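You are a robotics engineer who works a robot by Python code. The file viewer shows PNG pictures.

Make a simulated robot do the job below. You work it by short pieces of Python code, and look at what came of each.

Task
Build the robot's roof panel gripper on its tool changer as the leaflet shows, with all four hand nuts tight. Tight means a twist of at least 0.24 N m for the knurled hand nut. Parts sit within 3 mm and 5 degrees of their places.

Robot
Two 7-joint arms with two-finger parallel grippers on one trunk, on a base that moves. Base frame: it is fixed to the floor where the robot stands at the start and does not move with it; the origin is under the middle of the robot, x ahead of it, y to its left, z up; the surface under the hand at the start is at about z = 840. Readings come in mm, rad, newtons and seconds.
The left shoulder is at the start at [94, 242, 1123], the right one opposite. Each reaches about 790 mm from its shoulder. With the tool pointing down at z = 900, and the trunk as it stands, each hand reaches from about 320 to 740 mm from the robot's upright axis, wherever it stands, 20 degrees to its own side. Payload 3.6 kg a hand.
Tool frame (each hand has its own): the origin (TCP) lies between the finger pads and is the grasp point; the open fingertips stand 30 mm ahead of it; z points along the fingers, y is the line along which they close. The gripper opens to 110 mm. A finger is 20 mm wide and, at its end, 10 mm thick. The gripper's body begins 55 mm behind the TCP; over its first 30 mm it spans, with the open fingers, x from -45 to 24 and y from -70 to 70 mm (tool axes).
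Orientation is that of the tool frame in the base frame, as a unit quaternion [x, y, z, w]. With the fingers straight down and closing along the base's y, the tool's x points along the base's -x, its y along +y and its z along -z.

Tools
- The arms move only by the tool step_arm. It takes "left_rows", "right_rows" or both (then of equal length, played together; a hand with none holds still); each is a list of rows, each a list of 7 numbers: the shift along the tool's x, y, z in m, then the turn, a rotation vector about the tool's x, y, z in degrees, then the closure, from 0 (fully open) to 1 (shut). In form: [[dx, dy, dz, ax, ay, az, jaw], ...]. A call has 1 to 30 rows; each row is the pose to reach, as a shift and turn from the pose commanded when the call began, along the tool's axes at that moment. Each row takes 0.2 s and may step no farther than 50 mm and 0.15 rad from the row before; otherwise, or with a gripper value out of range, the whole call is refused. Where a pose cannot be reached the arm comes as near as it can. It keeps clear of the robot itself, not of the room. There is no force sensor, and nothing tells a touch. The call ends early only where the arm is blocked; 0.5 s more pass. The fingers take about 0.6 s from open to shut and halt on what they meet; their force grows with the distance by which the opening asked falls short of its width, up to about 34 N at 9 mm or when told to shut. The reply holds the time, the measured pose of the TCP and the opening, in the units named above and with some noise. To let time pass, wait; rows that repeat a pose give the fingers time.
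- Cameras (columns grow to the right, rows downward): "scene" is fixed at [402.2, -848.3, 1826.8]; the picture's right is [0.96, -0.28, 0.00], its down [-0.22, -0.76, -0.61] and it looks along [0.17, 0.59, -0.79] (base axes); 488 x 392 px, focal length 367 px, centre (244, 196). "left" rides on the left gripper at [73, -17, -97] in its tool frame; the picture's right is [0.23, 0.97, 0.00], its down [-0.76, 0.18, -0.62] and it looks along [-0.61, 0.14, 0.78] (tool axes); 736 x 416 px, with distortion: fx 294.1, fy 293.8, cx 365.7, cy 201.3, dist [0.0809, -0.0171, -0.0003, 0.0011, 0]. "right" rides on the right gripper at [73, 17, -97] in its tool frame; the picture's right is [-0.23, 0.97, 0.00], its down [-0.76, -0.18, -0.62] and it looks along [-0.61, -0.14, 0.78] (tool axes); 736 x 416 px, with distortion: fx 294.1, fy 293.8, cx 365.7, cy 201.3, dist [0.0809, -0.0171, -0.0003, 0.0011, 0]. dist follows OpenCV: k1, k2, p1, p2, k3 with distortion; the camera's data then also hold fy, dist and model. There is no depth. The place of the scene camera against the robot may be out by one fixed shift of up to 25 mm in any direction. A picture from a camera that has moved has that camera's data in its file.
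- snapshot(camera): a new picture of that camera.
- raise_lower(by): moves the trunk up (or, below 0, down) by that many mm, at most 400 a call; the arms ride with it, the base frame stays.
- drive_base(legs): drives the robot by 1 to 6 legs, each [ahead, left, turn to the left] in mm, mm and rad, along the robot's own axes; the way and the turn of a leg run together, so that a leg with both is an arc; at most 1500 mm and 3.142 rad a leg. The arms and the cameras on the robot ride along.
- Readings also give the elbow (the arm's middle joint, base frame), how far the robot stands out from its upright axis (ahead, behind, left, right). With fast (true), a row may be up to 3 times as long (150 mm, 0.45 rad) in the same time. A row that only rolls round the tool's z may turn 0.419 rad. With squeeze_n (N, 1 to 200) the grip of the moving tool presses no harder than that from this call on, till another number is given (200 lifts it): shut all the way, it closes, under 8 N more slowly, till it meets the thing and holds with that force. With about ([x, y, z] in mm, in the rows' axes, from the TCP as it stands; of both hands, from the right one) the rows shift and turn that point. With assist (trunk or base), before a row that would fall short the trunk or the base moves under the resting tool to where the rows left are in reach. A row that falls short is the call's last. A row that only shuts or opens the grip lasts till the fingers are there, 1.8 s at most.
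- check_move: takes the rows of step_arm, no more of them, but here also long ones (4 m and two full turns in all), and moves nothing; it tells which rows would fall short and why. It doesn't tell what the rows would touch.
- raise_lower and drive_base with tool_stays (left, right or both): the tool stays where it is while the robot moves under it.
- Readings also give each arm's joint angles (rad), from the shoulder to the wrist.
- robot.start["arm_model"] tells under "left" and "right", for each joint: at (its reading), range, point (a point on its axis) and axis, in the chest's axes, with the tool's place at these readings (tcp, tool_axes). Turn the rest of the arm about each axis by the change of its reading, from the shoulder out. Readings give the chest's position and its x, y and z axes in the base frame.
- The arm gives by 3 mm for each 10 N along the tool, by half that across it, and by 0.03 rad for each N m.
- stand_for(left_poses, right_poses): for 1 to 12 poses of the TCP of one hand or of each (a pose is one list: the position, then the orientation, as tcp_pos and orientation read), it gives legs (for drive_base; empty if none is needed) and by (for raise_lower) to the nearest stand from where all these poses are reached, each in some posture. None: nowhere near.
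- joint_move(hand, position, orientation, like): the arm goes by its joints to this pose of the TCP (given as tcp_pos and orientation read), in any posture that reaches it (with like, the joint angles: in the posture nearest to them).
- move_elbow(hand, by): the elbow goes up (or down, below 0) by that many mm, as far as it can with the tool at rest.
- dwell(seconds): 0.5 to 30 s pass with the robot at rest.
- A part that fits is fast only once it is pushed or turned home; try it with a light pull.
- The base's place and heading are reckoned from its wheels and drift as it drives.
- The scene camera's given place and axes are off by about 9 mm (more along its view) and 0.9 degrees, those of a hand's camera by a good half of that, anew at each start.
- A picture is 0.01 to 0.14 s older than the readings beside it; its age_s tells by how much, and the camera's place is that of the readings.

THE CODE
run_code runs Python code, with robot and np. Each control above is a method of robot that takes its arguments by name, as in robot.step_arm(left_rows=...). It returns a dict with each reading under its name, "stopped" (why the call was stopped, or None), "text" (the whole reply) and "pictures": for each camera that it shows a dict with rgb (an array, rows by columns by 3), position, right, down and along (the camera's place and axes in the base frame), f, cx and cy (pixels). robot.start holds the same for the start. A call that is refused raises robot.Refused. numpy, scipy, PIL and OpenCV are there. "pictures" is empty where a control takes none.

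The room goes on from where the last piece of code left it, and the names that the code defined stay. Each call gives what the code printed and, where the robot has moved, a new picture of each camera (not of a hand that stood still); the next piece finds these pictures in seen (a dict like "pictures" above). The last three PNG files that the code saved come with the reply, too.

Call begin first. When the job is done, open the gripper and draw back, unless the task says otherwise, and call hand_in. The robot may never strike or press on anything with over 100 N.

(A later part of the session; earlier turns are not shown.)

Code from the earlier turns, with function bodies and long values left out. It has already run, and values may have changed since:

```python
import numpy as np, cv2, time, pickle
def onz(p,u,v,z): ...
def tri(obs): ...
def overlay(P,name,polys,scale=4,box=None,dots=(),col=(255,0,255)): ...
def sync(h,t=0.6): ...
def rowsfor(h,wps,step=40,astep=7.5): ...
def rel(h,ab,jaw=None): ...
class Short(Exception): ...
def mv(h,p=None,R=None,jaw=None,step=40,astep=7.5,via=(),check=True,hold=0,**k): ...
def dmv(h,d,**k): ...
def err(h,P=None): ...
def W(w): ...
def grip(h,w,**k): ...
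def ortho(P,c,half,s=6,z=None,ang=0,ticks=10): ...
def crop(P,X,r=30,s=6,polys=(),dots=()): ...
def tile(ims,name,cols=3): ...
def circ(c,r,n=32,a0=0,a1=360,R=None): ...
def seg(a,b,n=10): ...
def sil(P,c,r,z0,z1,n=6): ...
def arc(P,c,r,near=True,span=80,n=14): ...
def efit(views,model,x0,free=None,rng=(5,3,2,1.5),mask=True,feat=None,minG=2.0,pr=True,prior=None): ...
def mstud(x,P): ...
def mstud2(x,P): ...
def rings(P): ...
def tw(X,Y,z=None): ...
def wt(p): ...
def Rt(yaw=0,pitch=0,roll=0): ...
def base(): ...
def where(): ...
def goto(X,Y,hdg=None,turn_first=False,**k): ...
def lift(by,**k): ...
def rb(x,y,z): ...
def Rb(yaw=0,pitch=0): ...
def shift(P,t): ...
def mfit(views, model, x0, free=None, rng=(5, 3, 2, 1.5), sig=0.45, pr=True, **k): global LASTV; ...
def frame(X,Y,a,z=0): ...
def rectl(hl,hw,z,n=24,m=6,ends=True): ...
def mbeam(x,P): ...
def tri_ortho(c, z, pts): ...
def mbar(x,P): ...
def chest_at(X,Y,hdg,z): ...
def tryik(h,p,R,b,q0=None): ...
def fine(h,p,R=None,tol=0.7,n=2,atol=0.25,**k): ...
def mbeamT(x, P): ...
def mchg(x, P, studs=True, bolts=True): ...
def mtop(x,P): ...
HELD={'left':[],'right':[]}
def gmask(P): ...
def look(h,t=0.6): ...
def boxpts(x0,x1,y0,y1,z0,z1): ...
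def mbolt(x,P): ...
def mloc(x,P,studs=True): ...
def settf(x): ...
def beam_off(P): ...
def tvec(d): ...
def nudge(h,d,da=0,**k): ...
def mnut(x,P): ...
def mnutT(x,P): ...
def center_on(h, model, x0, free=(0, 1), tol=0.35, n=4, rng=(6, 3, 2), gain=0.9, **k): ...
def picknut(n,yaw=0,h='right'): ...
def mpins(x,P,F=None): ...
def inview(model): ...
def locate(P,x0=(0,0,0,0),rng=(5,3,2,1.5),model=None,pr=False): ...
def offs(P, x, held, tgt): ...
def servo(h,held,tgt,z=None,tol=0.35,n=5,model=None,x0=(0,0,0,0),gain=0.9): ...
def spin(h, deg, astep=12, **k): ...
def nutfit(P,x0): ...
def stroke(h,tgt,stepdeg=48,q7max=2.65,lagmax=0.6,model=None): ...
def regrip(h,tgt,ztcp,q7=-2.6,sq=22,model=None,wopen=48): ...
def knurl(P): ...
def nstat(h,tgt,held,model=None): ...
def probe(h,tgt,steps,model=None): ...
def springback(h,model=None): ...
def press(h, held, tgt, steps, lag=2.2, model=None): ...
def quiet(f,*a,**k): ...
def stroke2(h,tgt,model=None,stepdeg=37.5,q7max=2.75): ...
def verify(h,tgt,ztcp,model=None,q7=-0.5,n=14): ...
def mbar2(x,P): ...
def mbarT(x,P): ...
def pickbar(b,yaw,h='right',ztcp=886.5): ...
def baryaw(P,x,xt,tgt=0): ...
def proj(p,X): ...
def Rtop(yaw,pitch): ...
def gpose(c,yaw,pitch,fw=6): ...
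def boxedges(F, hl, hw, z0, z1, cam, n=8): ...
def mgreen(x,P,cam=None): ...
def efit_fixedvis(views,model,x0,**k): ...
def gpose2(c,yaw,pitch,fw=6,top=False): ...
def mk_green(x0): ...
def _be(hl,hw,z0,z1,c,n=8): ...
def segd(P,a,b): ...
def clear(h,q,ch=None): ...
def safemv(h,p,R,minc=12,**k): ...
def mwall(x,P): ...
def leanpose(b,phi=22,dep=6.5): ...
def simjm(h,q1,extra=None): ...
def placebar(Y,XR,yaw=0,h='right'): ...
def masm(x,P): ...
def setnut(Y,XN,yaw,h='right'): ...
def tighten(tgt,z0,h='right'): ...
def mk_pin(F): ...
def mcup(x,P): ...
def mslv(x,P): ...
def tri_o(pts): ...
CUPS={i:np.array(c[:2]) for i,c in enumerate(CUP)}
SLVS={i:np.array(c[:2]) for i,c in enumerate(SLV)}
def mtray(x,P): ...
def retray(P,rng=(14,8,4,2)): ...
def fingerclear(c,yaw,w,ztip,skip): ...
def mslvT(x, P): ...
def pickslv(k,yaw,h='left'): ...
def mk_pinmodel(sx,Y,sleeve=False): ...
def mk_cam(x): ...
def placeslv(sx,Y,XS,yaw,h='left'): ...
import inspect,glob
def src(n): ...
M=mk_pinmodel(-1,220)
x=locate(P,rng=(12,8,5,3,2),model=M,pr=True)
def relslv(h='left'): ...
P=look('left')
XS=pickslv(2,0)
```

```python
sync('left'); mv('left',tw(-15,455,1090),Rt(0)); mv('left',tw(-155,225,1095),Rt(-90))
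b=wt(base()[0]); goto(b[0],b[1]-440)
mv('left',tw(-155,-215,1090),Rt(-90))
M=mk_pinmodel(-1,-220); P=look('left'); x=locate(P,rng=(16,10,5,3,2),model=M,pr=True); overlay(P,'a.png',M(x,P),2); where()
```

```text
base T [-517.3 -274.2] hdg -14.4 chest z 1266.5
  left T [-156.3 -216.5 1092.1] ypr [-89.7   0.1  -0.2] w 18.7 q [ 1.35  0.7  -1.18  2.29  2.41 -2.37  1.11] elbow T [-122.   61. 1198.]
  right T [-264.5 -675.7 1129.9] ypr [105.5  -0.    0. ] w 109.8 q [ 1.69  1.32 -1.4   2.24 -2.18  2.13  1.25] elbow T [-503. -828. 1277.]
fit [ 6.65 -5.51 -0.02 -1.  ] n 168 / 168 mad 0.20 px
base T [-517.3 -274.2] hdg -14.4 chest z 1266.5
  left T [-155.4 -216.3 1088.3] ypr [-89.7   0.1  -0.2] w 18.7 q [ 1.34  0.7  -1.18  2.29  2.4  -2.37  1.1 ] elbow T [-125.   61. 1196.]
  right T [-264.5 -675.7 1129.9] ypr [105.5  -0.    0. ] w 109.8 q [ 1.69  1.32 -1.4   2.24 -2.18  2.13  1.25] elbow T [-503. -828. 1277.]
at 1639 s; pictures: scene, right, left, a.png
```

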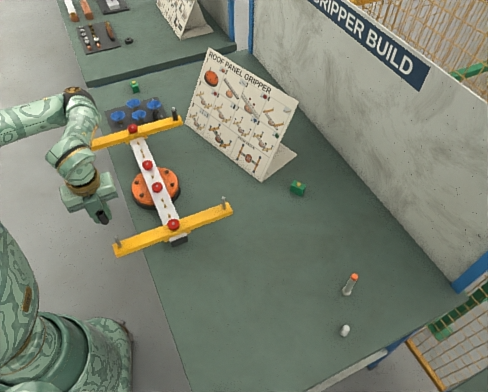

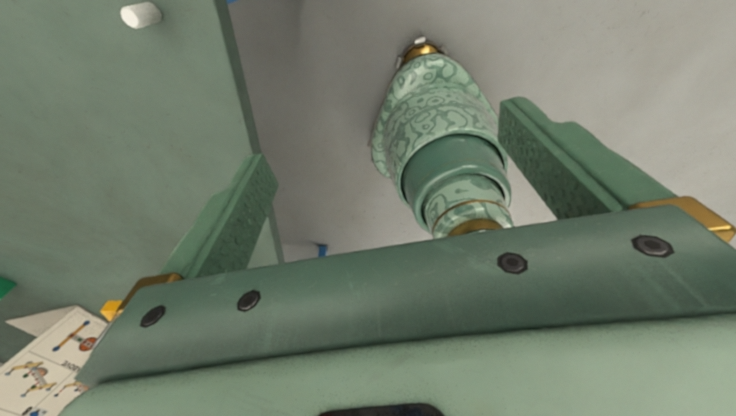

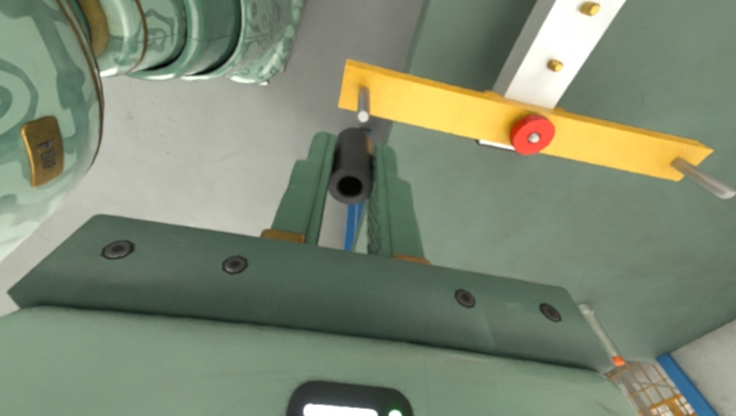

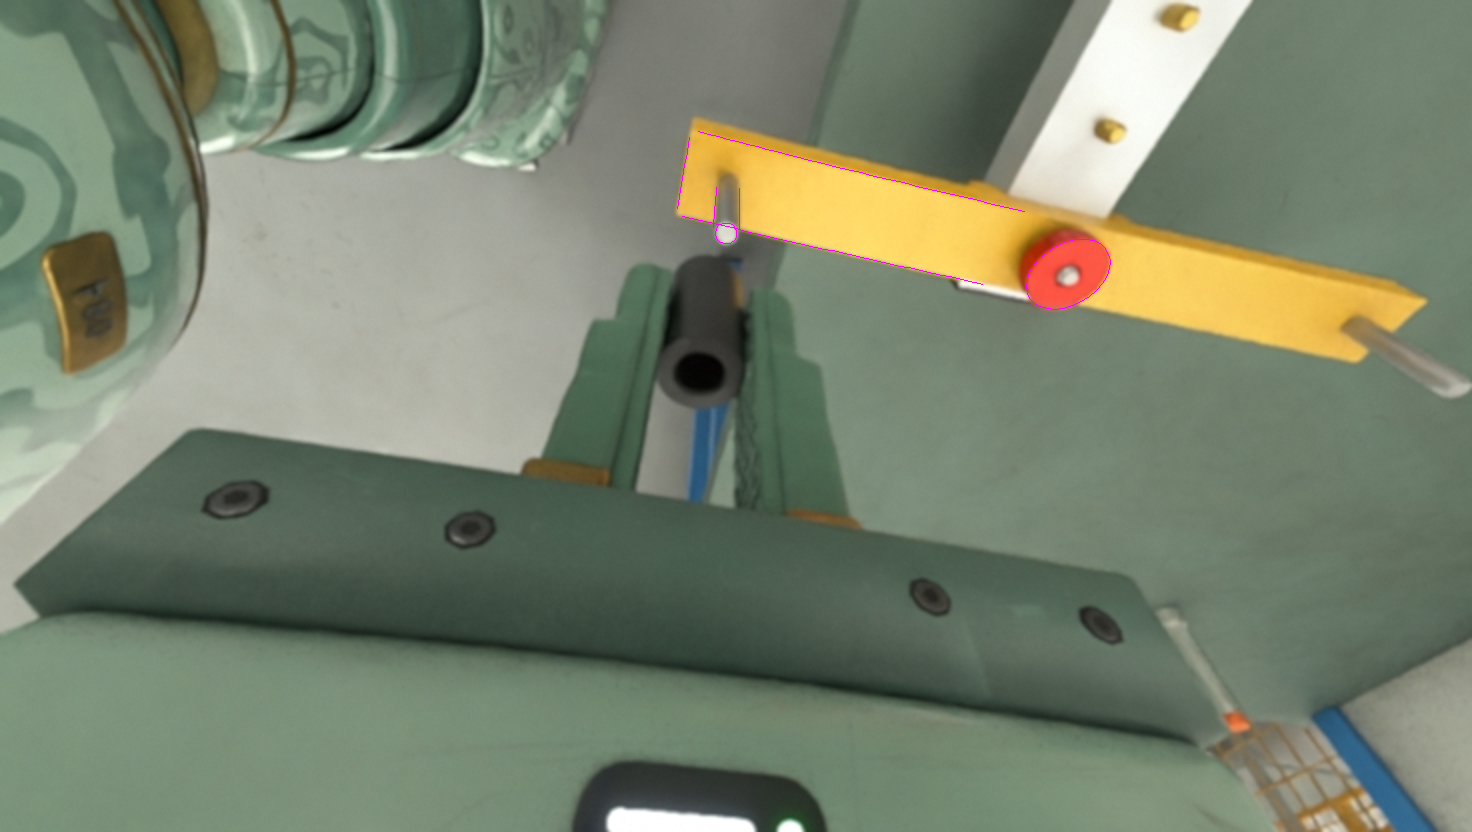

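```python
settf(x); d=placeslv(-1,-220,XS,-90); where()
```

```text
TF {'o': array([338.742, -24.125]), 'a': np.float64(7.937846031967455)}
fit [ 0.08 -0.07 -0.03 -0.98] n 168 / 168 mad 0.22 px
TF {'o': array([338.83 , -24.183]), 'a': np.float64(7.907178598800954)}
  off [ -1.58  -1.85 986.47] asm [0.78 1.02 0.03 0.2 ]
  off [  1.01   0.31 986.11] asm [ 0.16  1.1   0.04 -0.01]
  off [  0.42   0.69 984.73] asm [ 0.32  1.26 -0.01 -0.04]
  off [ -0.61  -0.13 984.18] asm [ 0.94  0.88 -0.03  0.35]
  off [ -0.42   1.19 985.41] asm [ 0.33  1.56  0.01 -0.37]
  off [  0.45  -0.51 984.87] asm [-0.14  0.82  0.03 -0.05]
  at [  0.82  -0.72 982.29] behind 0.5 tilt [-0.14 -0.18 -0.33] asm [ 0.3  1.  -0.1  0.2]
  at [  0.75   0.58 979.86] behind 0.1 tilt [-0.16 -0.15 -0.25] asm [0.2 0.8 0.1 0.8]
  at [  0.64   0.18 977.61] behind -0.2 tilt [-0.17 -0.13 -0.17] asm [0.8 0.7 0.1 0.6]
  at [  0.61   0.03 974.47] behind -0.1 tilt [-0.16 -0.16 -0.27] asm [ 1.   1.6 -0.   0.3]
  at [  0.18  -0.14 969.87] behind 0.4 tilt [-0.15 -0.12 -0.27] asm [0.  1.5 0.1 0.4]
  at [  0.21   0.35 964.08] behind 0.6 tilt [-0.14 -0.22 -0.24] asm [1.3 1.1 0.1 0.2]
  at [  0.34   0.28 956.7 ] behind 1.2 tilt [-0.23 -0.16 -0.2 ] asm [1.  0.8 0.1 0.3]
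  at [  0.55   0.05 948.27] behind 0.4 tilt [-0.23 -0.13 -0.35] asm [ 0.4  0.8 -0.   1.4]
  at [  0.41   0.2  940.16] behind 0.1 tilt [-0.24 -0.16 -0.28] asm [ 0.7  0.3  0.1 -0.4]
  at [ -0.04  -0.18 934.84] behind -0.3 tilt [-0.19 -0.14 -0.24] asm [ 0.5  1.7  0.2 -1.1]
  at [  0.12  -0.07 932.5 ] behind 0.7 tilt [-0.15 -0.11 -0.32] asm [ 0.1 -0.2  0.1 -0.5]
  at [  0.35  -0.07 930.22] behind 0.4 tilt [-0.23 -0.13 -0.29] asm [ 0.6  0.9  0.1 -0.1]
  at [  0.35  -0.07 930.11] behind 1.8 tilt [-0.27 -0.14 -0.3 ] asm [ 0.5  0.9  0.2 -0.1]
  at [  0.33  -0.01 930.29] behind 3.1 tilt [-0.29 -0.21 -0.35] asm [ 0.3  1.   0.2 -0.2]
base T [-523.8 -269. ] hdg -14.4 chest z 1266.2
  left T [-154.  -221.1  973.2] ypr [-90.4   0.3   0.1] w 18.7 q [ 0.92  0.64 -1.12  2.18  1.93 -2.34  0.88] elbow T [-174.   62. 1098.]
  right T [-270.4 -670.6 1130.6] ypr [105.5  -0.    0. ] w 109.8 q [ 1.69  1.32 -1.4   2.24 -2.18  2.13  1.25] elbow T [-506. -828. 1272.]
at 1664 s; pictures: scene, left
```

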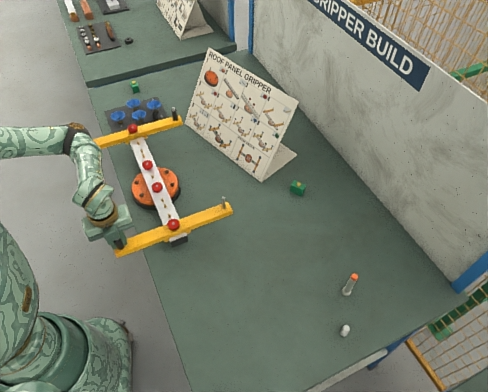

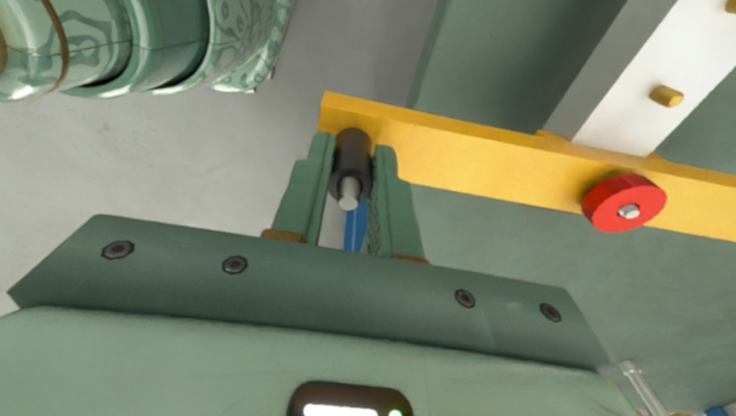

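```python
P=relslv(); overlay(P,'b.png',[],2)
mv('left',tw(-140,-200,1100),Rt(-90)); where()
goto(-445,140,-15)
mv('left',tw(-20,330,1100),Rt(-40)); mv('left',tw(-20,400,1060),Rt(0)); P=look('left'); retray(P,rng=(20,14,8,4,2))
print([ (y,round(fingerclear(SLVS[1],y,33,860.5,('s',1)),1)) for y in range(-90,91,15)])
overlay(P,'a.png',mtray([0,0,0],P)+[circ(tw(*c,885.3),10) for c in SLVS.values()],2); where()
```

```text
base T [-523.8 -269. ] hdg -14.4 chest z 1265.4
  left T [-141.6 -204.5 1099. ] ypr [-89.7   0.2   0.1] w 33.6 q [ 1.37  0.73 -1.16  2.24  2.42 -2.38  1.04] elbow T [-134.   74. 1205.]
  right T [-269.9 -669.3 1129.9] ypr [105.5  -0.    0. ] w 109.8 q [ 1.69  1.32 -1.4   2.24 -2.18  2.13  1.25] elbow T [-510. -826. 1272.]
base T [-446.1  160.3] hdg -14.6 chest z 1266.4
  left T [ -64.3  221.4 1099.3] ypr [-89.7   0.2   0.2] w 33.6 q [ 1.37  0.73 -1.16  2.24  2.42 -2.38  1.04] elbow T [ -56.  501. 1206.]
  right T [-192.  -243.7 1129.7] ypr [105.5  -0.    0. ] w 109.8 q [ 1.69  1.32 -1.4   2.24 -2.18  2.13  1.25] elbow T [-432. -401. 1272.]
fit [-5.21  5.85 -0.08] n 133 / 160 mad 0.13 px
[(-90, np.float64(3.0)), (-75, np.float64(5.3)), (-60, np.float64(6.7)), (-45, np.float64(2.3)), (-30, np.float64(1.4)), (-15, np.float64(3.1)), (0, np.float64(1.6)), (15, np.float64(2.0)), (30, np.float64(5.7)), (45, np.float64(3.1)), (60, np.float64(4.1)), (75, np.float64(4.3)), (90, np.float64(3.0))]
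base T [-446.1  160.3] hdg -14.6 chest z 1266.1
  left T [ -20.1  398.5 1059.5] ypr [ 0.1 -0.1  0. ] w 33.6 q [ 1.27  1.35 -1.2   2.22  2.15 -1.98  1.77] elbow T [-174.  643. 1239.]
  right T [-192.1 -243.5 1129.8] ypr [105.5  -0.    0. ] w 109.8 q [ 1.69  1.32 -1.4   2.24 -2.18  2.13  1.25] elbow T [-432. -401. 1272.]
at 1676 s; pictures: scene, right, left, b.png, a.png
```

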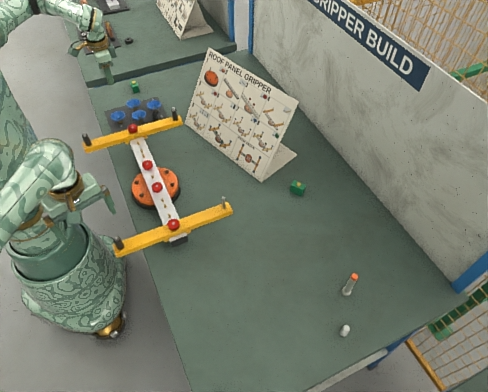

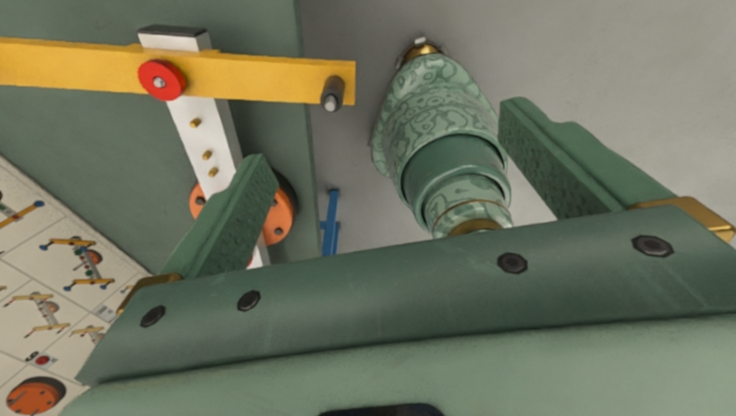

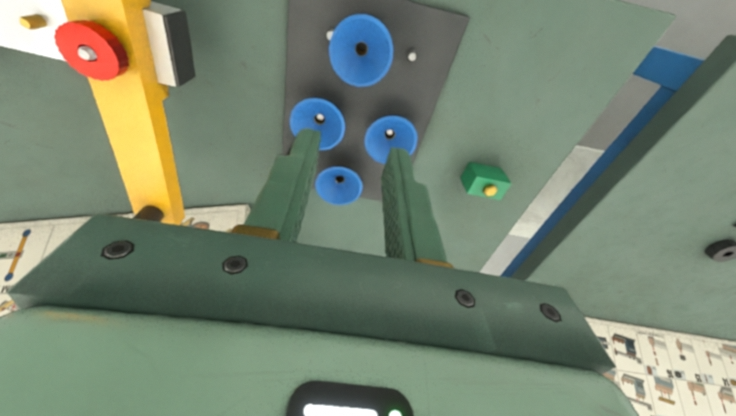

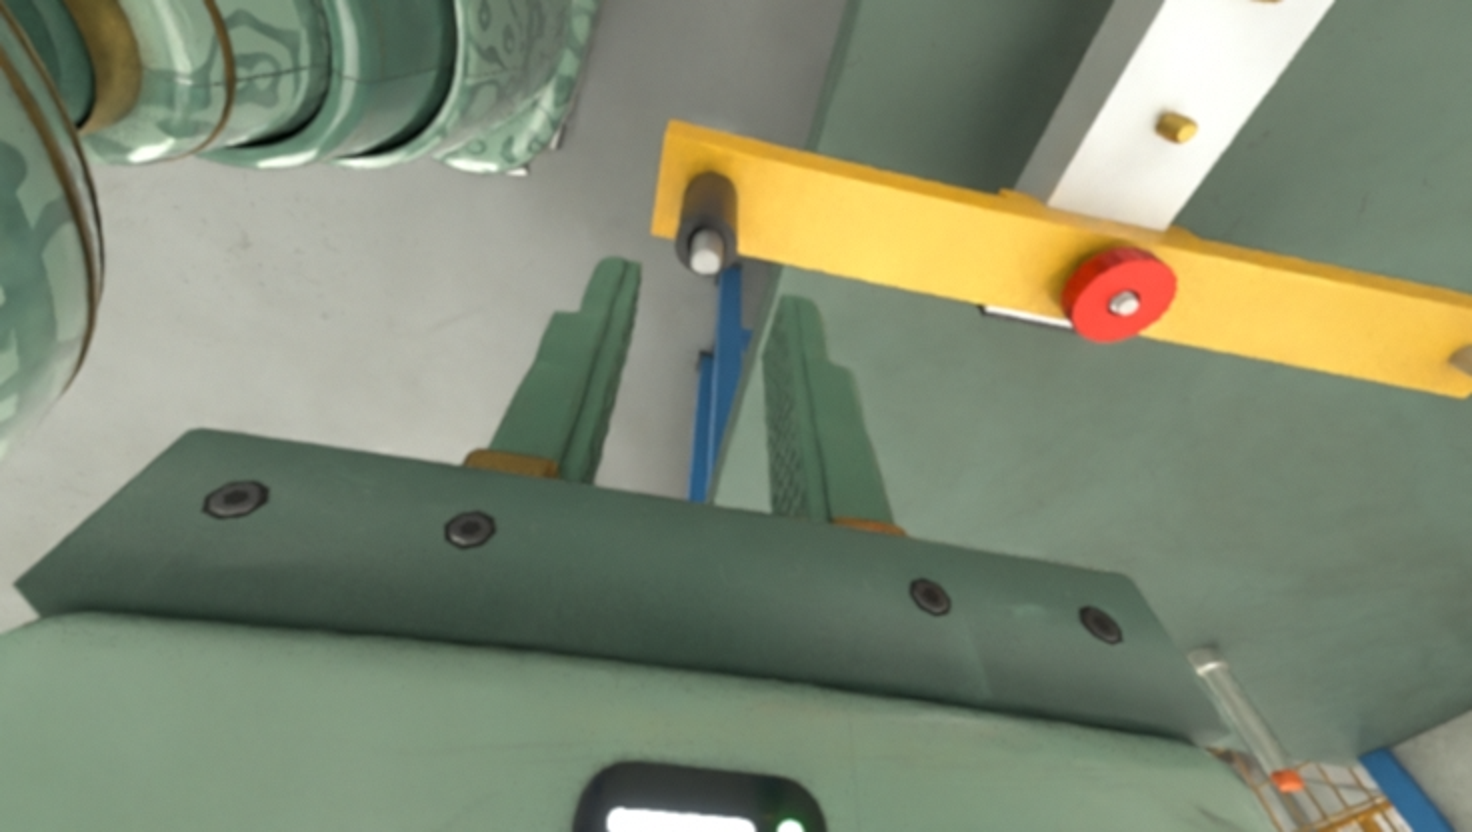

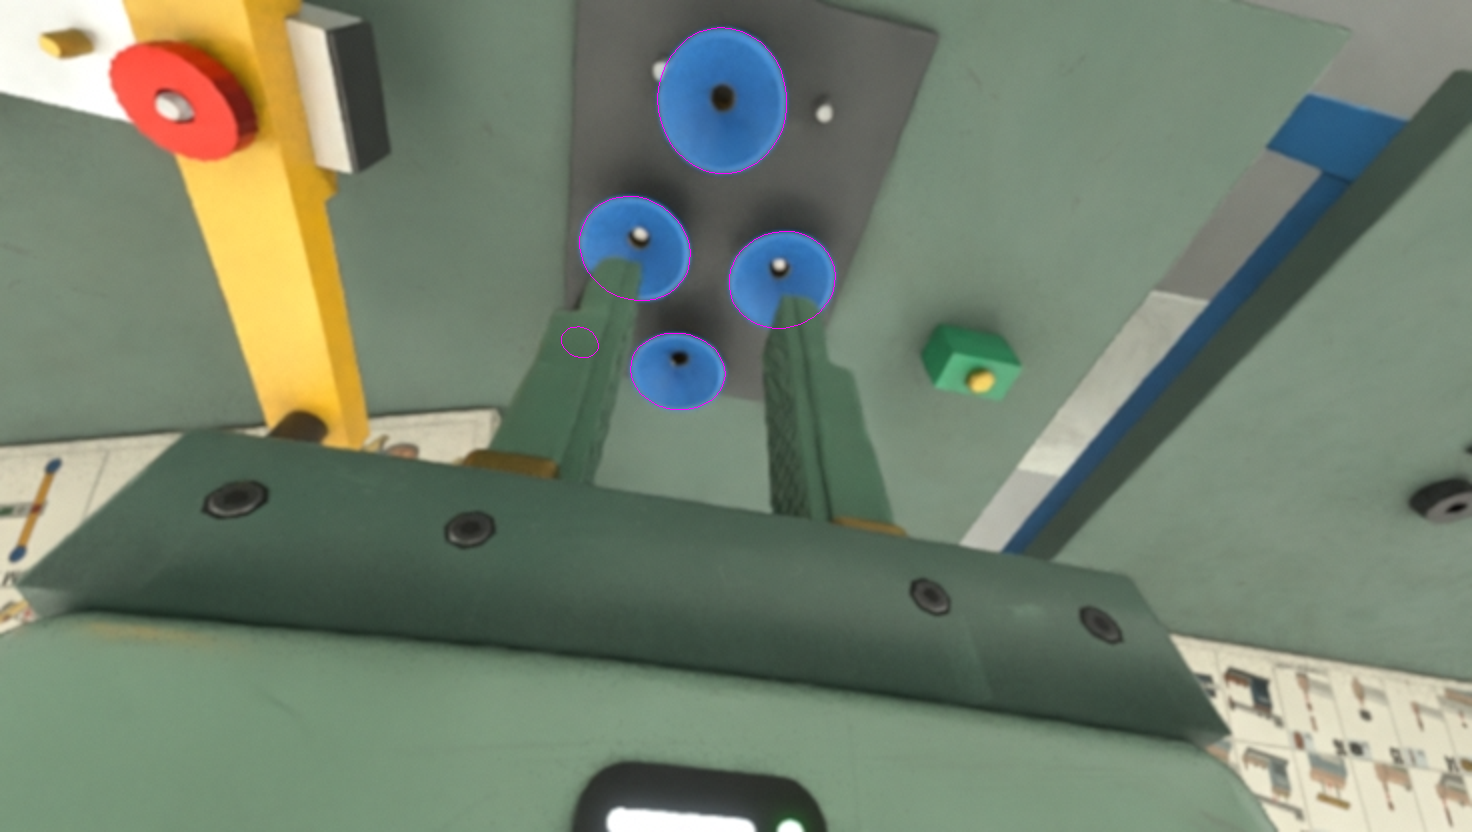

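```python
print(SLVS)
XS=pickslv(1,30)
HELD['left']=[np.vstack([circ([XS[0],0,z],10.5,16) for z in(XS[2],XS[2]+40)])]
```

```text
{1: array([ 97.127, 347.068])}
fit [ 96.88 346.74 885.3    9.8    5.15] n 55 / 56 mad 0.35 px
  off [-0.77  0.84] part [ 96.9 348.1 885.3] tcp z 922.3
  off [-0.53  0.15] part [ 96.7 347.  885.3] tcp z 922.1
  off [0.57 0.52] part [ 96.6 347.2 885.3] tcp z 891.4
  off [0.24 0.65] part [ 96.6 347.2 885.3] tcp z 890.9
  off [ 0.04 -0.53] part [ 96.9 346.7 885.3] tcp z 890.9
w 18.9
fit [ 0.22 -0.31  5.43 -0.54] n 38 / 52 mad 0.37 px
z read 6.100775178702065
at 1689 s; pictures: scene, left, a.png
```

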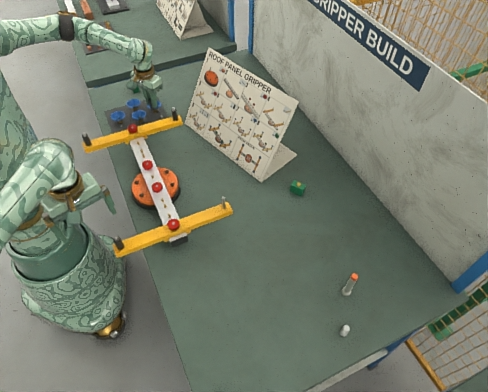

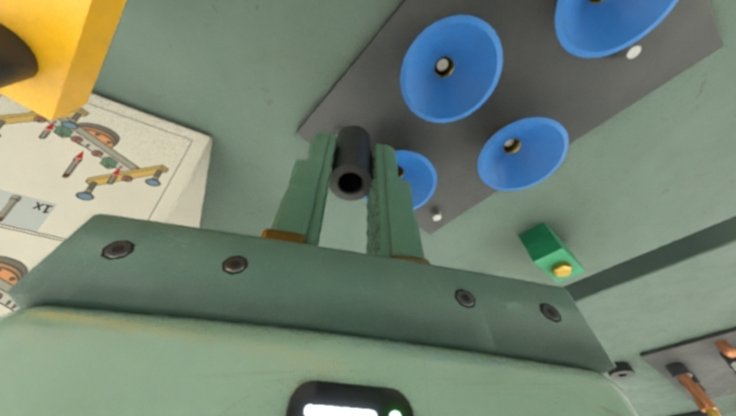

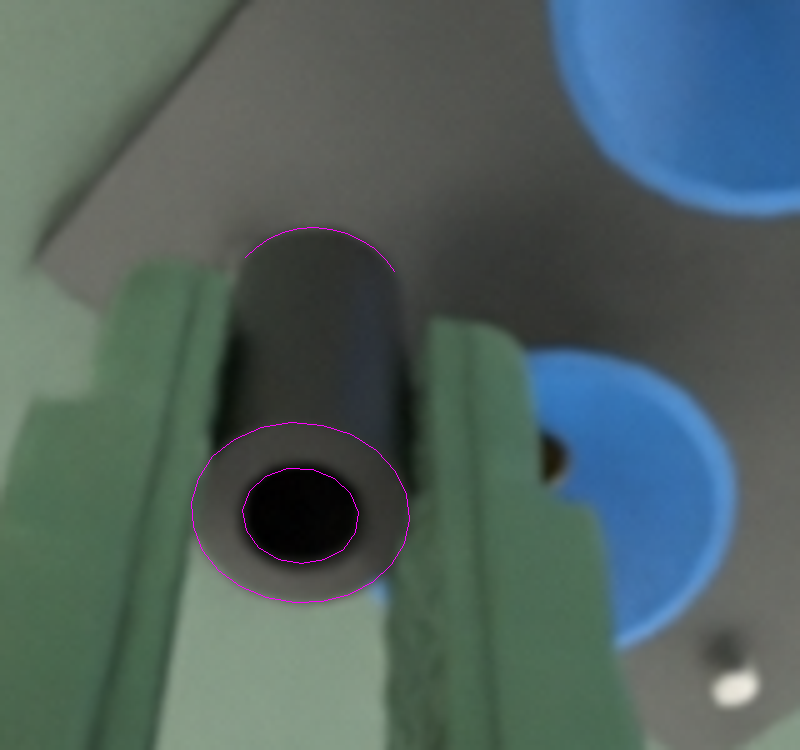

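```python
sync('left'); mv('left',tw(97,347,1095),Rt(30)); mv('left',tw(60,230,1100),Rt(-90))
b=wt(base()[0]); goto(-440,-300)
mv('left',tw(150,-212,1092),Rt(-90))
M=mk_pinmodel(1,-220); P=look('left'); x=locate(P,rng=(16,10,5,3,2),model=M,pr=True); overlay(P,'a.png',M(x,P),2); where()
```

```text
base T [-430.6 -282.6] hdg -14.7 chest z 1268.1
  left T [  74.7 -216.3 1101.6] ypr [-90.2  -0.1   0.1] w 18.6 q [ 1.35  0.66 -1.07  1.77  2.34 -2.46  0.66] elbow T [ -36.   39. 1200.]
  right T [-178.1 -685.2 1130.3] ypr [105.3   0.2  -0. ] w 109.8 q [ 1.69  1.32 -1.4   2.24 -2.18  2.13  1.25] elbow T [-419. -843. 1274.]
fit [-2.13  5.16  0.04  0.49] n 167 / 168 mad 0.24 px
base T [-430.6 -282.6] hdg -14.7 chest z 1267.7
  left T [ 151.  -211.4 1090.3] ypr [-90.2  -0.1   0.1] w 18.6 q [ 1.35  0.54 -1.01  1.41  2.17 -2.44  0.36] elbow T [ -26.    1. 1197.]
  right T [-178.2 -685.2 1130.3] ypr [105.3   0.2  -0. ] w 109.8 q [ 1.69  1.32 -1.4   2.24 -2.18  2.13  1.25] elbow T [-419. -843. 1274.]
at 1700 s; pictures: scene, right, left, a.png
```

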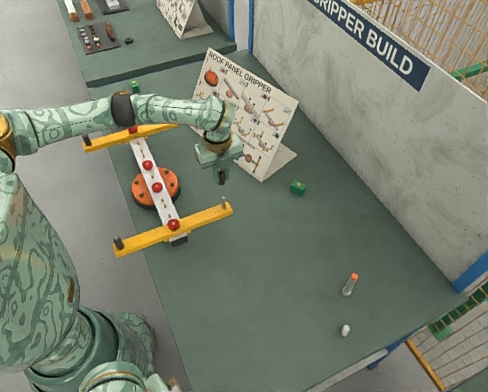

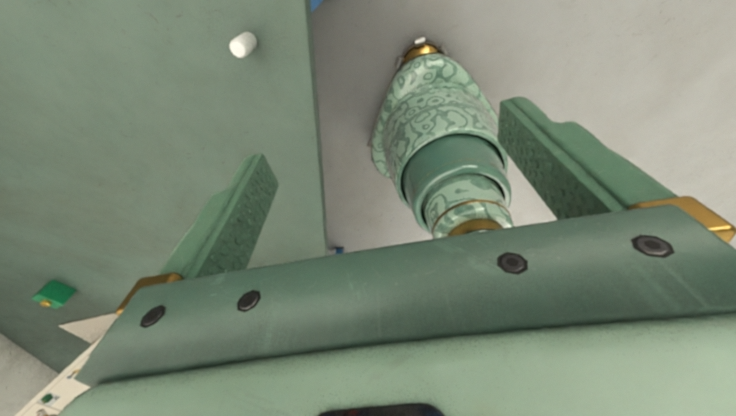

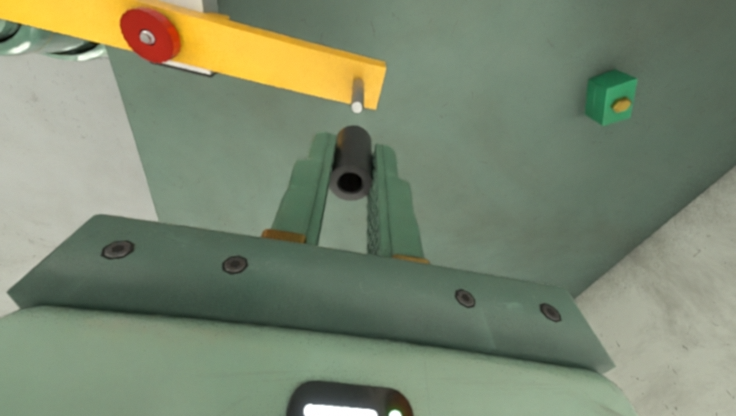

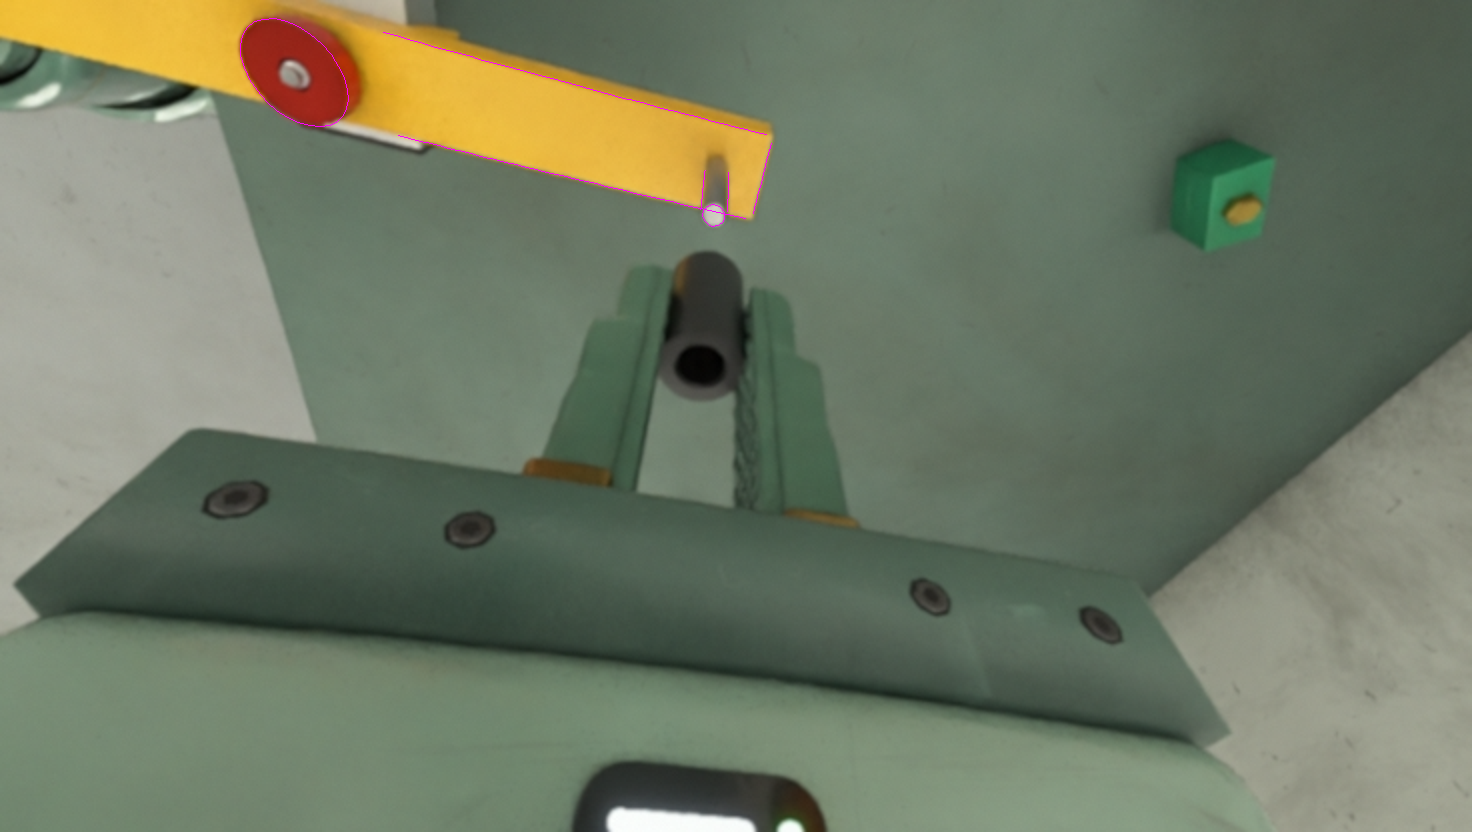

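```python
settf(x); d=placeslv(1,-220,XS,-90); where()
```

```text
TF {'o': array([336.007, -19.367]), 'a': np.float64(7.9476794066822505)}
fit [ 0.05  0.02 -0.01  0.48] n 167 / 168 mad 0.19 px
TF {'o': array([336.05 , -19.344]), 'a': np.float64(7.94093219293332)}
  off [  0.91   0.26 984.82] asm [-0.48  0.06 -0.06  0.18]
  off [  0.07   0.54 985.52] asm [-0.79 -0.38 -0.06  0.8 ]
  off [ -0.37  -0.83 985.62] asm [-0.75 -0.28 -0.09  0.23]
  off [  0.44  -0.14 986.27] asm [-0.14 -0.52 -0.06  0.99]
  off [ -0.21   0.19 985.28] asm [-1.43 -0.5   0.    0.21]
  at [ -0.85   0.44 981.98] behind -0.3 tilt [ 0.    0.11 -0.24] asm [-0.9 -0.5 -0.1 -0.1]
  at [ -0.19   0.25 980.52] behind 0.5 tilt [-0.05  0.09 -0.24] asm [-0.7 -0.2 -0.  -0.1]
  at [ -0.21   0.15 978.55] behind 0.6 tilt [-0.04  0.11 -0.28] asm [-0.7 -0.7 -0.1  1.6]
  at [ -0.11   0.47 976.11] behind 1.1 tilt [-0.16  0.03 -0.29] asm [-0.9 -0.1 -0.  -0.5]
  at [ -0.17   0.43 970.03] behind -0.5 tilt [-0.    0.06 -0.22] asm [-1.  -0.8  0.   0.8]
  at [ -0.27   0.4  964.07] behind 0.0 tilt [ 0.01 -0.07 -0.24] asm [-1.   0.8 -0.   0.6]
  at [ -0.06   0.25 955.15] behind -0.9 tilt [-0.04  0.01 -0.19] asm [-2.1 -0.1  0.1  1.2]
  at [ -0.09   0.14 948.28] behind 1.1 tilt [ 0.04 -0.04 -0.36] asm [-0.9  0.5  0.   0.9]
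  at [ -0.07   0.2  939.59] behind 0.4 tilt [ 0.    0.04 -0.21] asm [-2.1 -0.3  0.1  0.3]
  at [ -0.12  -0.15 934.59] behind 0.4 tilt [ 0.12  0.   -0.26] asm [-1.5  0.5  0.1  0.3]
  at [ -0.12  -0.38 931.81] behind 0.2 tilt [ 0.07  0.04 -0.21] asm [-1.8 -0.3  0.2  1.1]
  at [  0.11  -0.13 929.74] behind 0.1 tilt [ 0.11  0.   -0.22] asm [-1.9 -0.3  0.   0.6]
  at [  0.11  -0.15 929.54] behind 1.5 tilt [ 0.11 -0.01 -0.23] asm [-1.9 -0.3 -0.   0.6]
  at [  0.12  -0.14 929.6 ] behind 2.9 tilt [ 0.06 -0.01 -0.25] asm [-1.9 -0.4 -0.   0.5]
base T [-428.7 -287.5] hdg -14.7 chest z 1267.8
  left T [ 152.6 -221.4  975.2] ypr [-90.2  -0.2   0. ] w 18.6 q [ 1.08  0.47 -0.91  1.34  1.76 -2.21  0.1 ] elbow T [ -48.  -14. 1124.]
  right T [-176.7 -690.4 1130.3] ypr [105.3   0.2  -0. ] w 109.8 q [ 1.69  1.32 -1.4   2.24 -2.18  2.13  1.25] elbow T [-417. -848. 1274.]
at 1724 s; pictures: scene, left
```

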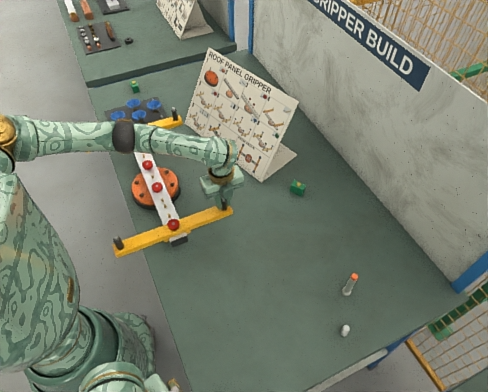

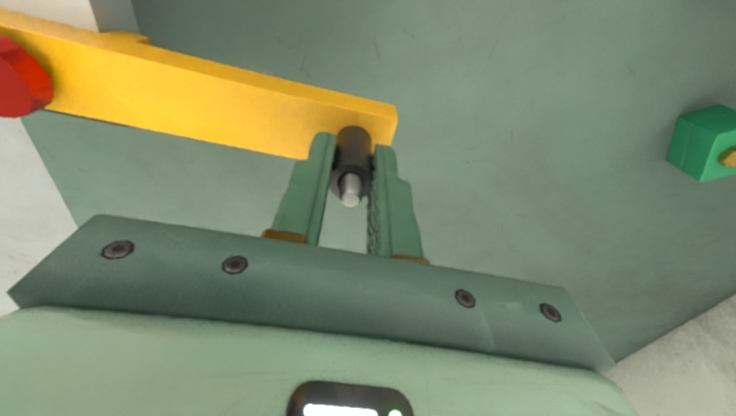

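```python
P=relslv(); overlay(P,'b.png',[],2)
mv('left',tw(60,-200,1100),Rt(-90))
goto(-445,125,-15)
mv('left',tw(-20,330,1100),Rt(-40)); mv('left',tw(-20,400,1060),Rt(0),jaw=W(70)); P=look('left'); retray(P,rng=(20,14,8,4,2))
for k in CUPS: print(k,CUPS[k],[ (y,round(float(fingerclear(CUPS[k],y,68,866,('c',k))),1)) for y in range(-90,91,15)])
overlay(P,'a.png',mtray([0,0,0],P),2); where()
```

```text
base T [-448.4  122.8] hdg -14.3 chest z 1266.6
  left T [  41.1  210.7 1097.8] ypr [-89.8  -0.2   0. ] w 33.4 q [ 1.37  0.75 -1.13  1.88  2.34 -2.38  0.64] elbow T [ -57.  471. 1207.]
  right T [-187.8 -277.7 1129.5] ypr [105.7   0.1  -0.1] w 109.8 q [ 1.69  1.32 -1.4   2.24 -2.18  2.13  1.25] elbow T [-427. -436. 1273.]
fit [ 2.22 -4.45 -0.25] n 156 / 160 mad 0.15 px
0 [113.685 399.192] [(-90, 7.1), (-75, 4.2), (-60, 5.1), (-45, 4.9), (-30, 11.3), (-15, 21.6), (0, 32.4), (15, 21.6), (30, 12.9), (45, 9.2), (60, 10.3), (75, 9.5), (90, 7.1)]
1 [ 42.725 442.993] [(-90, 14.5), (-75, 15.7), (-60, 16.2), (-45, 15.3), (-30, 8.8), (-15, 3.9), (0, 4.9), (15, 3.9), (30, 8.4), (45, 9.2), (60, 10.3), (75, 9.5), (90, 14.5)]
2 [ 43.16  365.023] [(-90, 7.1), (-75, 4.2), (-60, 5.1), (-45, 4.9), (-30, 8.8), (-15, 3.9), (0, 4.9), (15, 3.9), (30, 8.4), (45, 8.7), (60, 6.8), (75, 7.3), (90, 7.1)]
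3 [-32.223 394.153] [(-90, 7.8), (-75, 14.7), (-60, 16.2), (-45, 15.3), (-30, 18.1), (-15, 26.1), (0, 37.0), (15, 27.2), (30, 16.4), (45, 8.7), (60, 6.8), (75, 7.3), (90, 7.8)]
base T [-448.4  122.8] hdg -14.3 chest z 1266.6
  left T [ -20.7  399.9 1058.3] ypr [ 0.1 -0.2 -0.1] w 69.7 q [ 1.3   1.46 -1.25  2.21  2.13 -1.9   1.61] elbow T [-201.  626. 1253.]
  right T [-187.8 -277.7 1129.6] ypr [105.7   0.1  -0.1] w 109.8 q [ 1.69  1.32 -1.4   2.24 -2.18  2.13  1.25] elbow T [-427. -436. 1273.]
at 1737 s; pictures: scene, right, left, b.png, a.png
```

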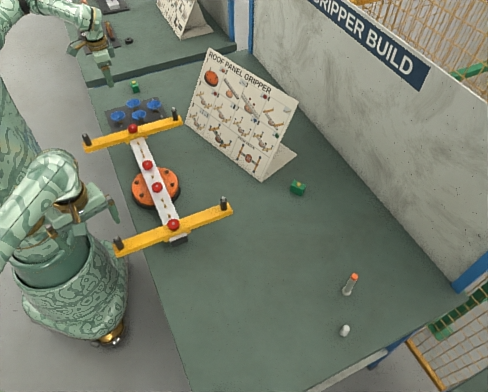

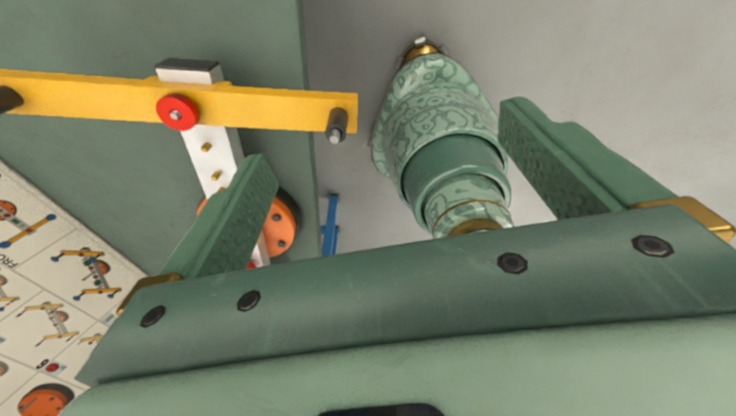

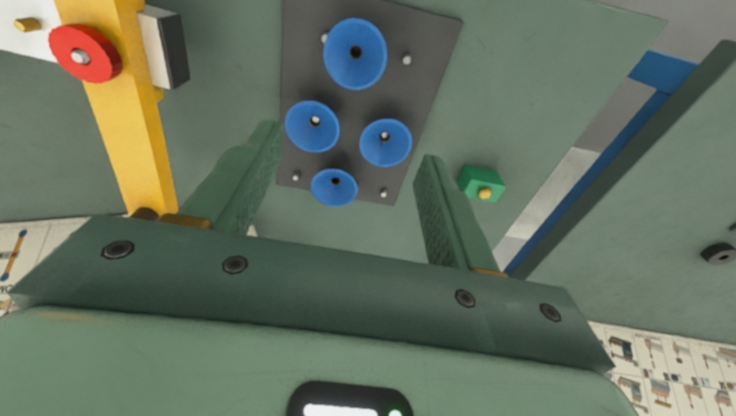

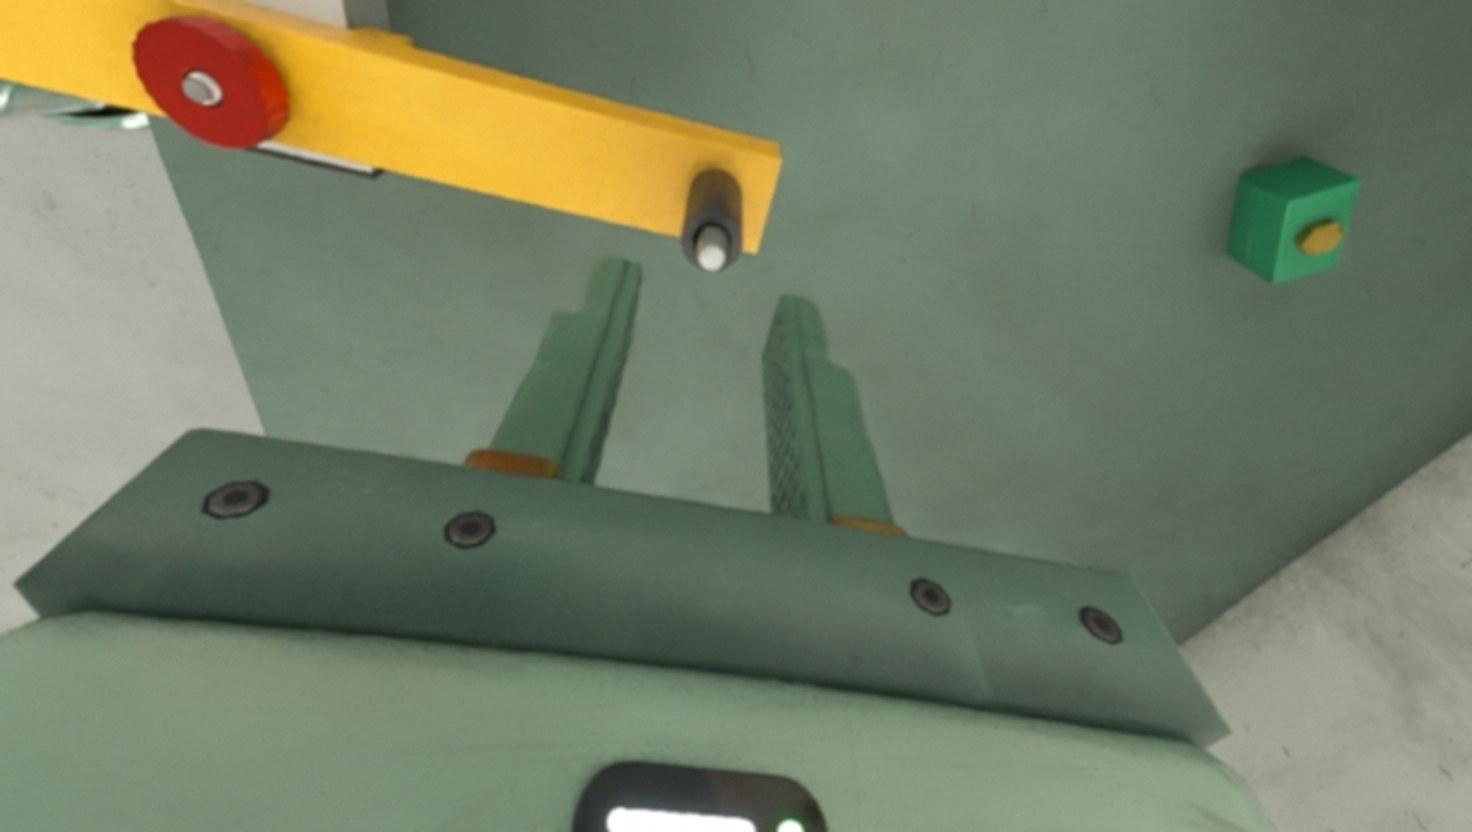

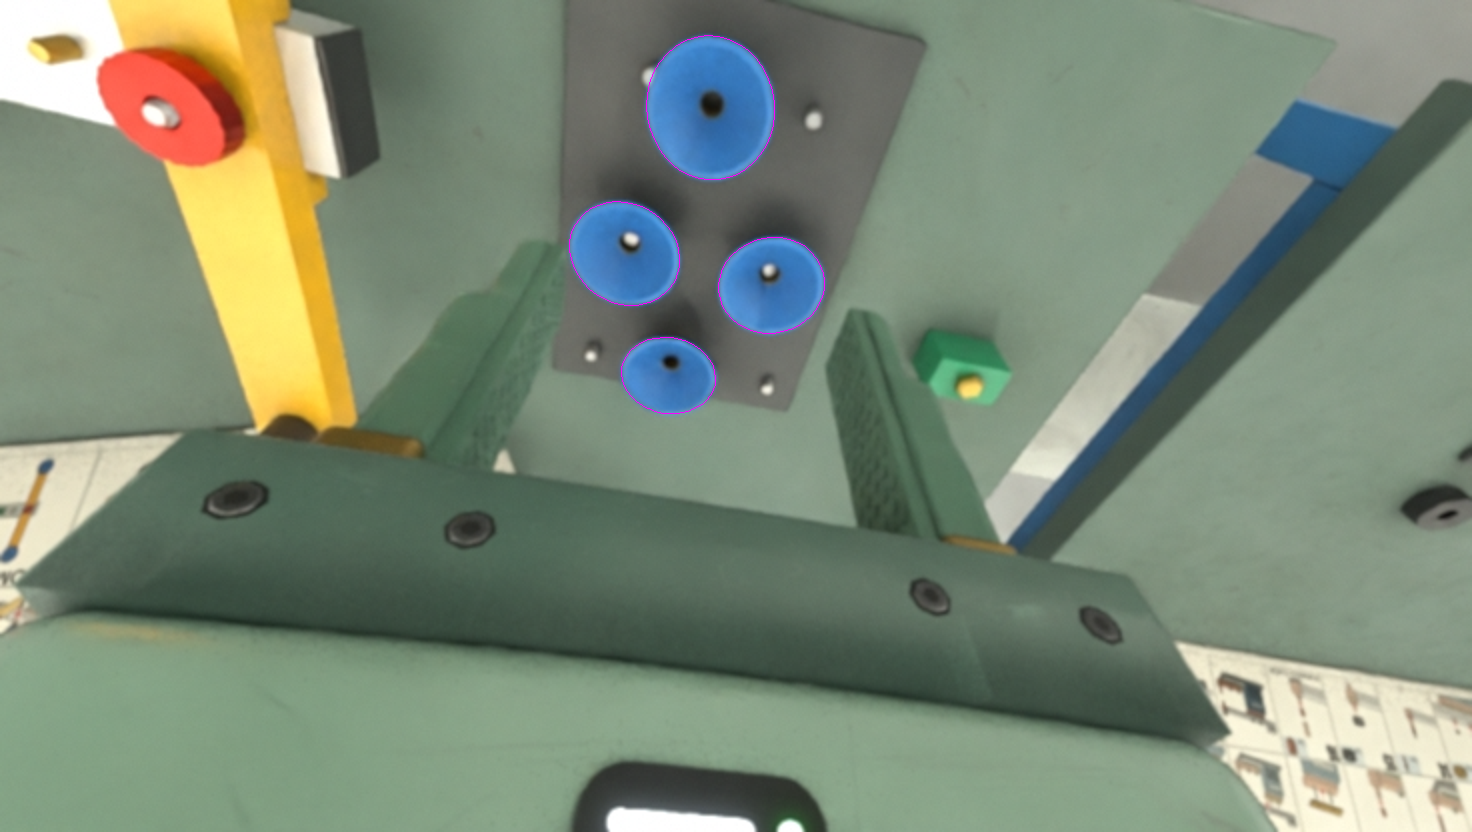

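```python
V=[P]; c=CUPS[0]; mv('left',tw(*c,1040),Rt(0),jaw=W(70)); mv('left',tw(c[0],c[1],945),Rt(0),step=25); P=sync('left'); P['occ']=[]; V.append(P)
x=efit([P],mcup,[*c,876.7,28.1,859.7,5.1],free=[0,1,2,4],rng=(6,3,2))
overlay(P,'a.png',mcup(x,P),2)
```

```text
fit [113.95 399.86 876.29  28.1  859.46   5.1 ] n 64 / 64 mad 0.18 px
at 1740 s; pictures: scene, left, a.png
```

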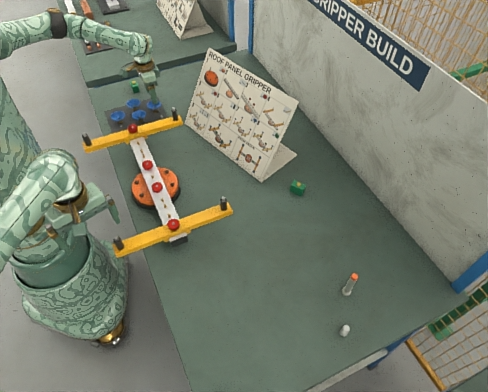

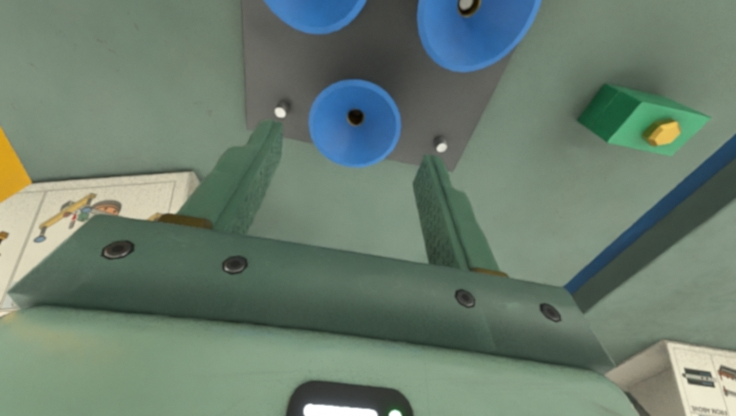

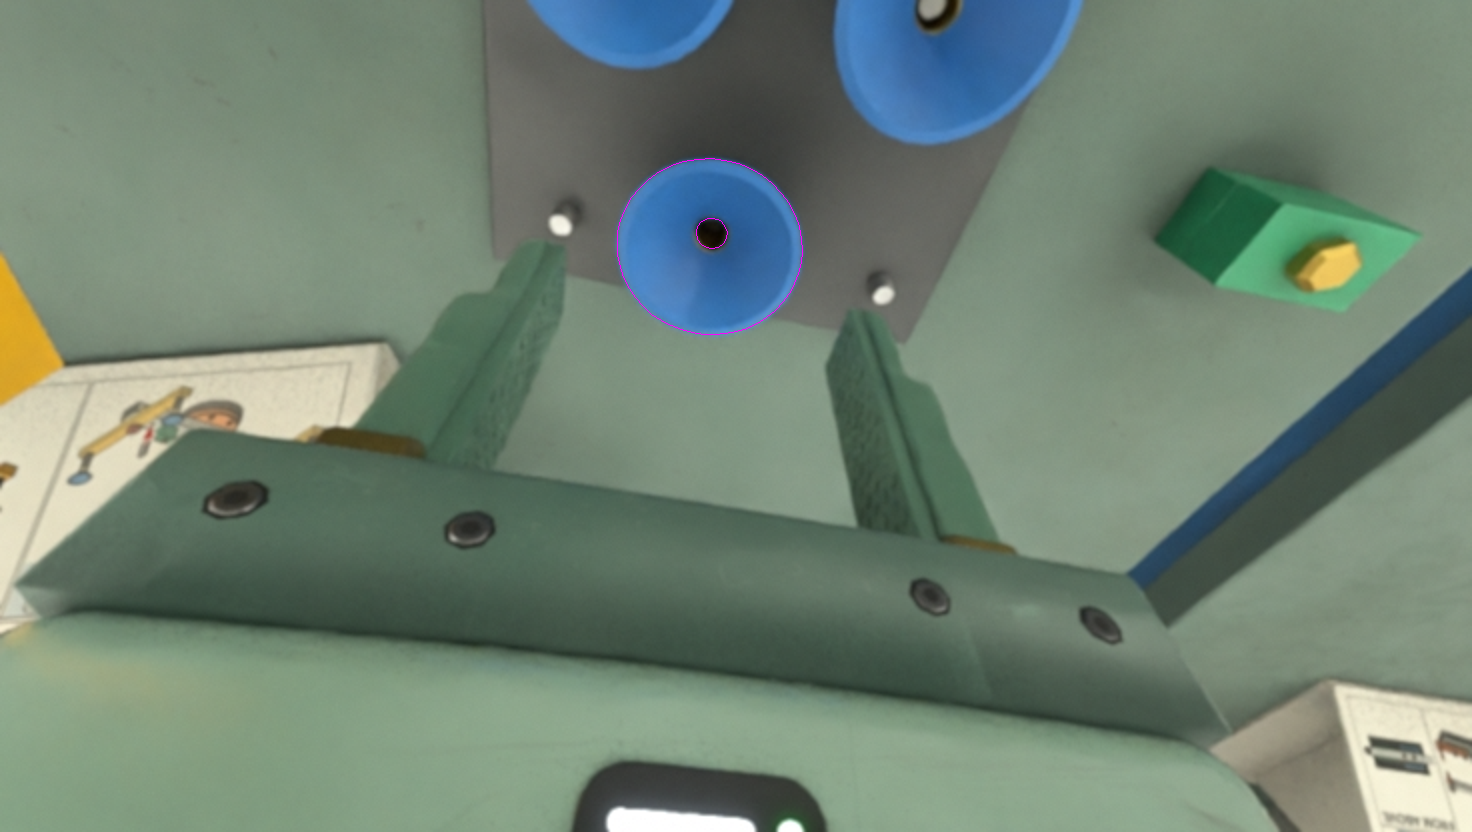

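```python
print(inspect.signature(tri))
for a,b in(((295.5,177.5),(280.2,112)),((383.3,193.3),(441.2,147))):
    try: r=tri([(V[0],a),(V[1],b)]); print(r if not isinstance(r,np.ndarray) else wt(r))
    except Exception as e: print(e)
for z in(855,860,865): print(z,wt(onz(V[0],(295.5,177.5),z).ravel()),wt(onz(V[1],(280.2,112),z).ravel()))
```

```text
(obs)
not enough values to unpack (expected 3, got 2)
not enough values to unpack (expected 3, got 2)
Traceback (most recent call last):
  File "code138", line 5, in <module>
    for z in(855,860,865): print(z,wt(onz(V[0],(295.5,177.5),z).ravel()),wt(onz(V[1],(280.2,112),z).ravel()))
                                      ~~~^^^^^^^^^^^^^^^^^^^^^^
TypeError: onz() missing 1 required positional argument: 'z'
at 1740 s; pictures: none, as the robot has not moved
```

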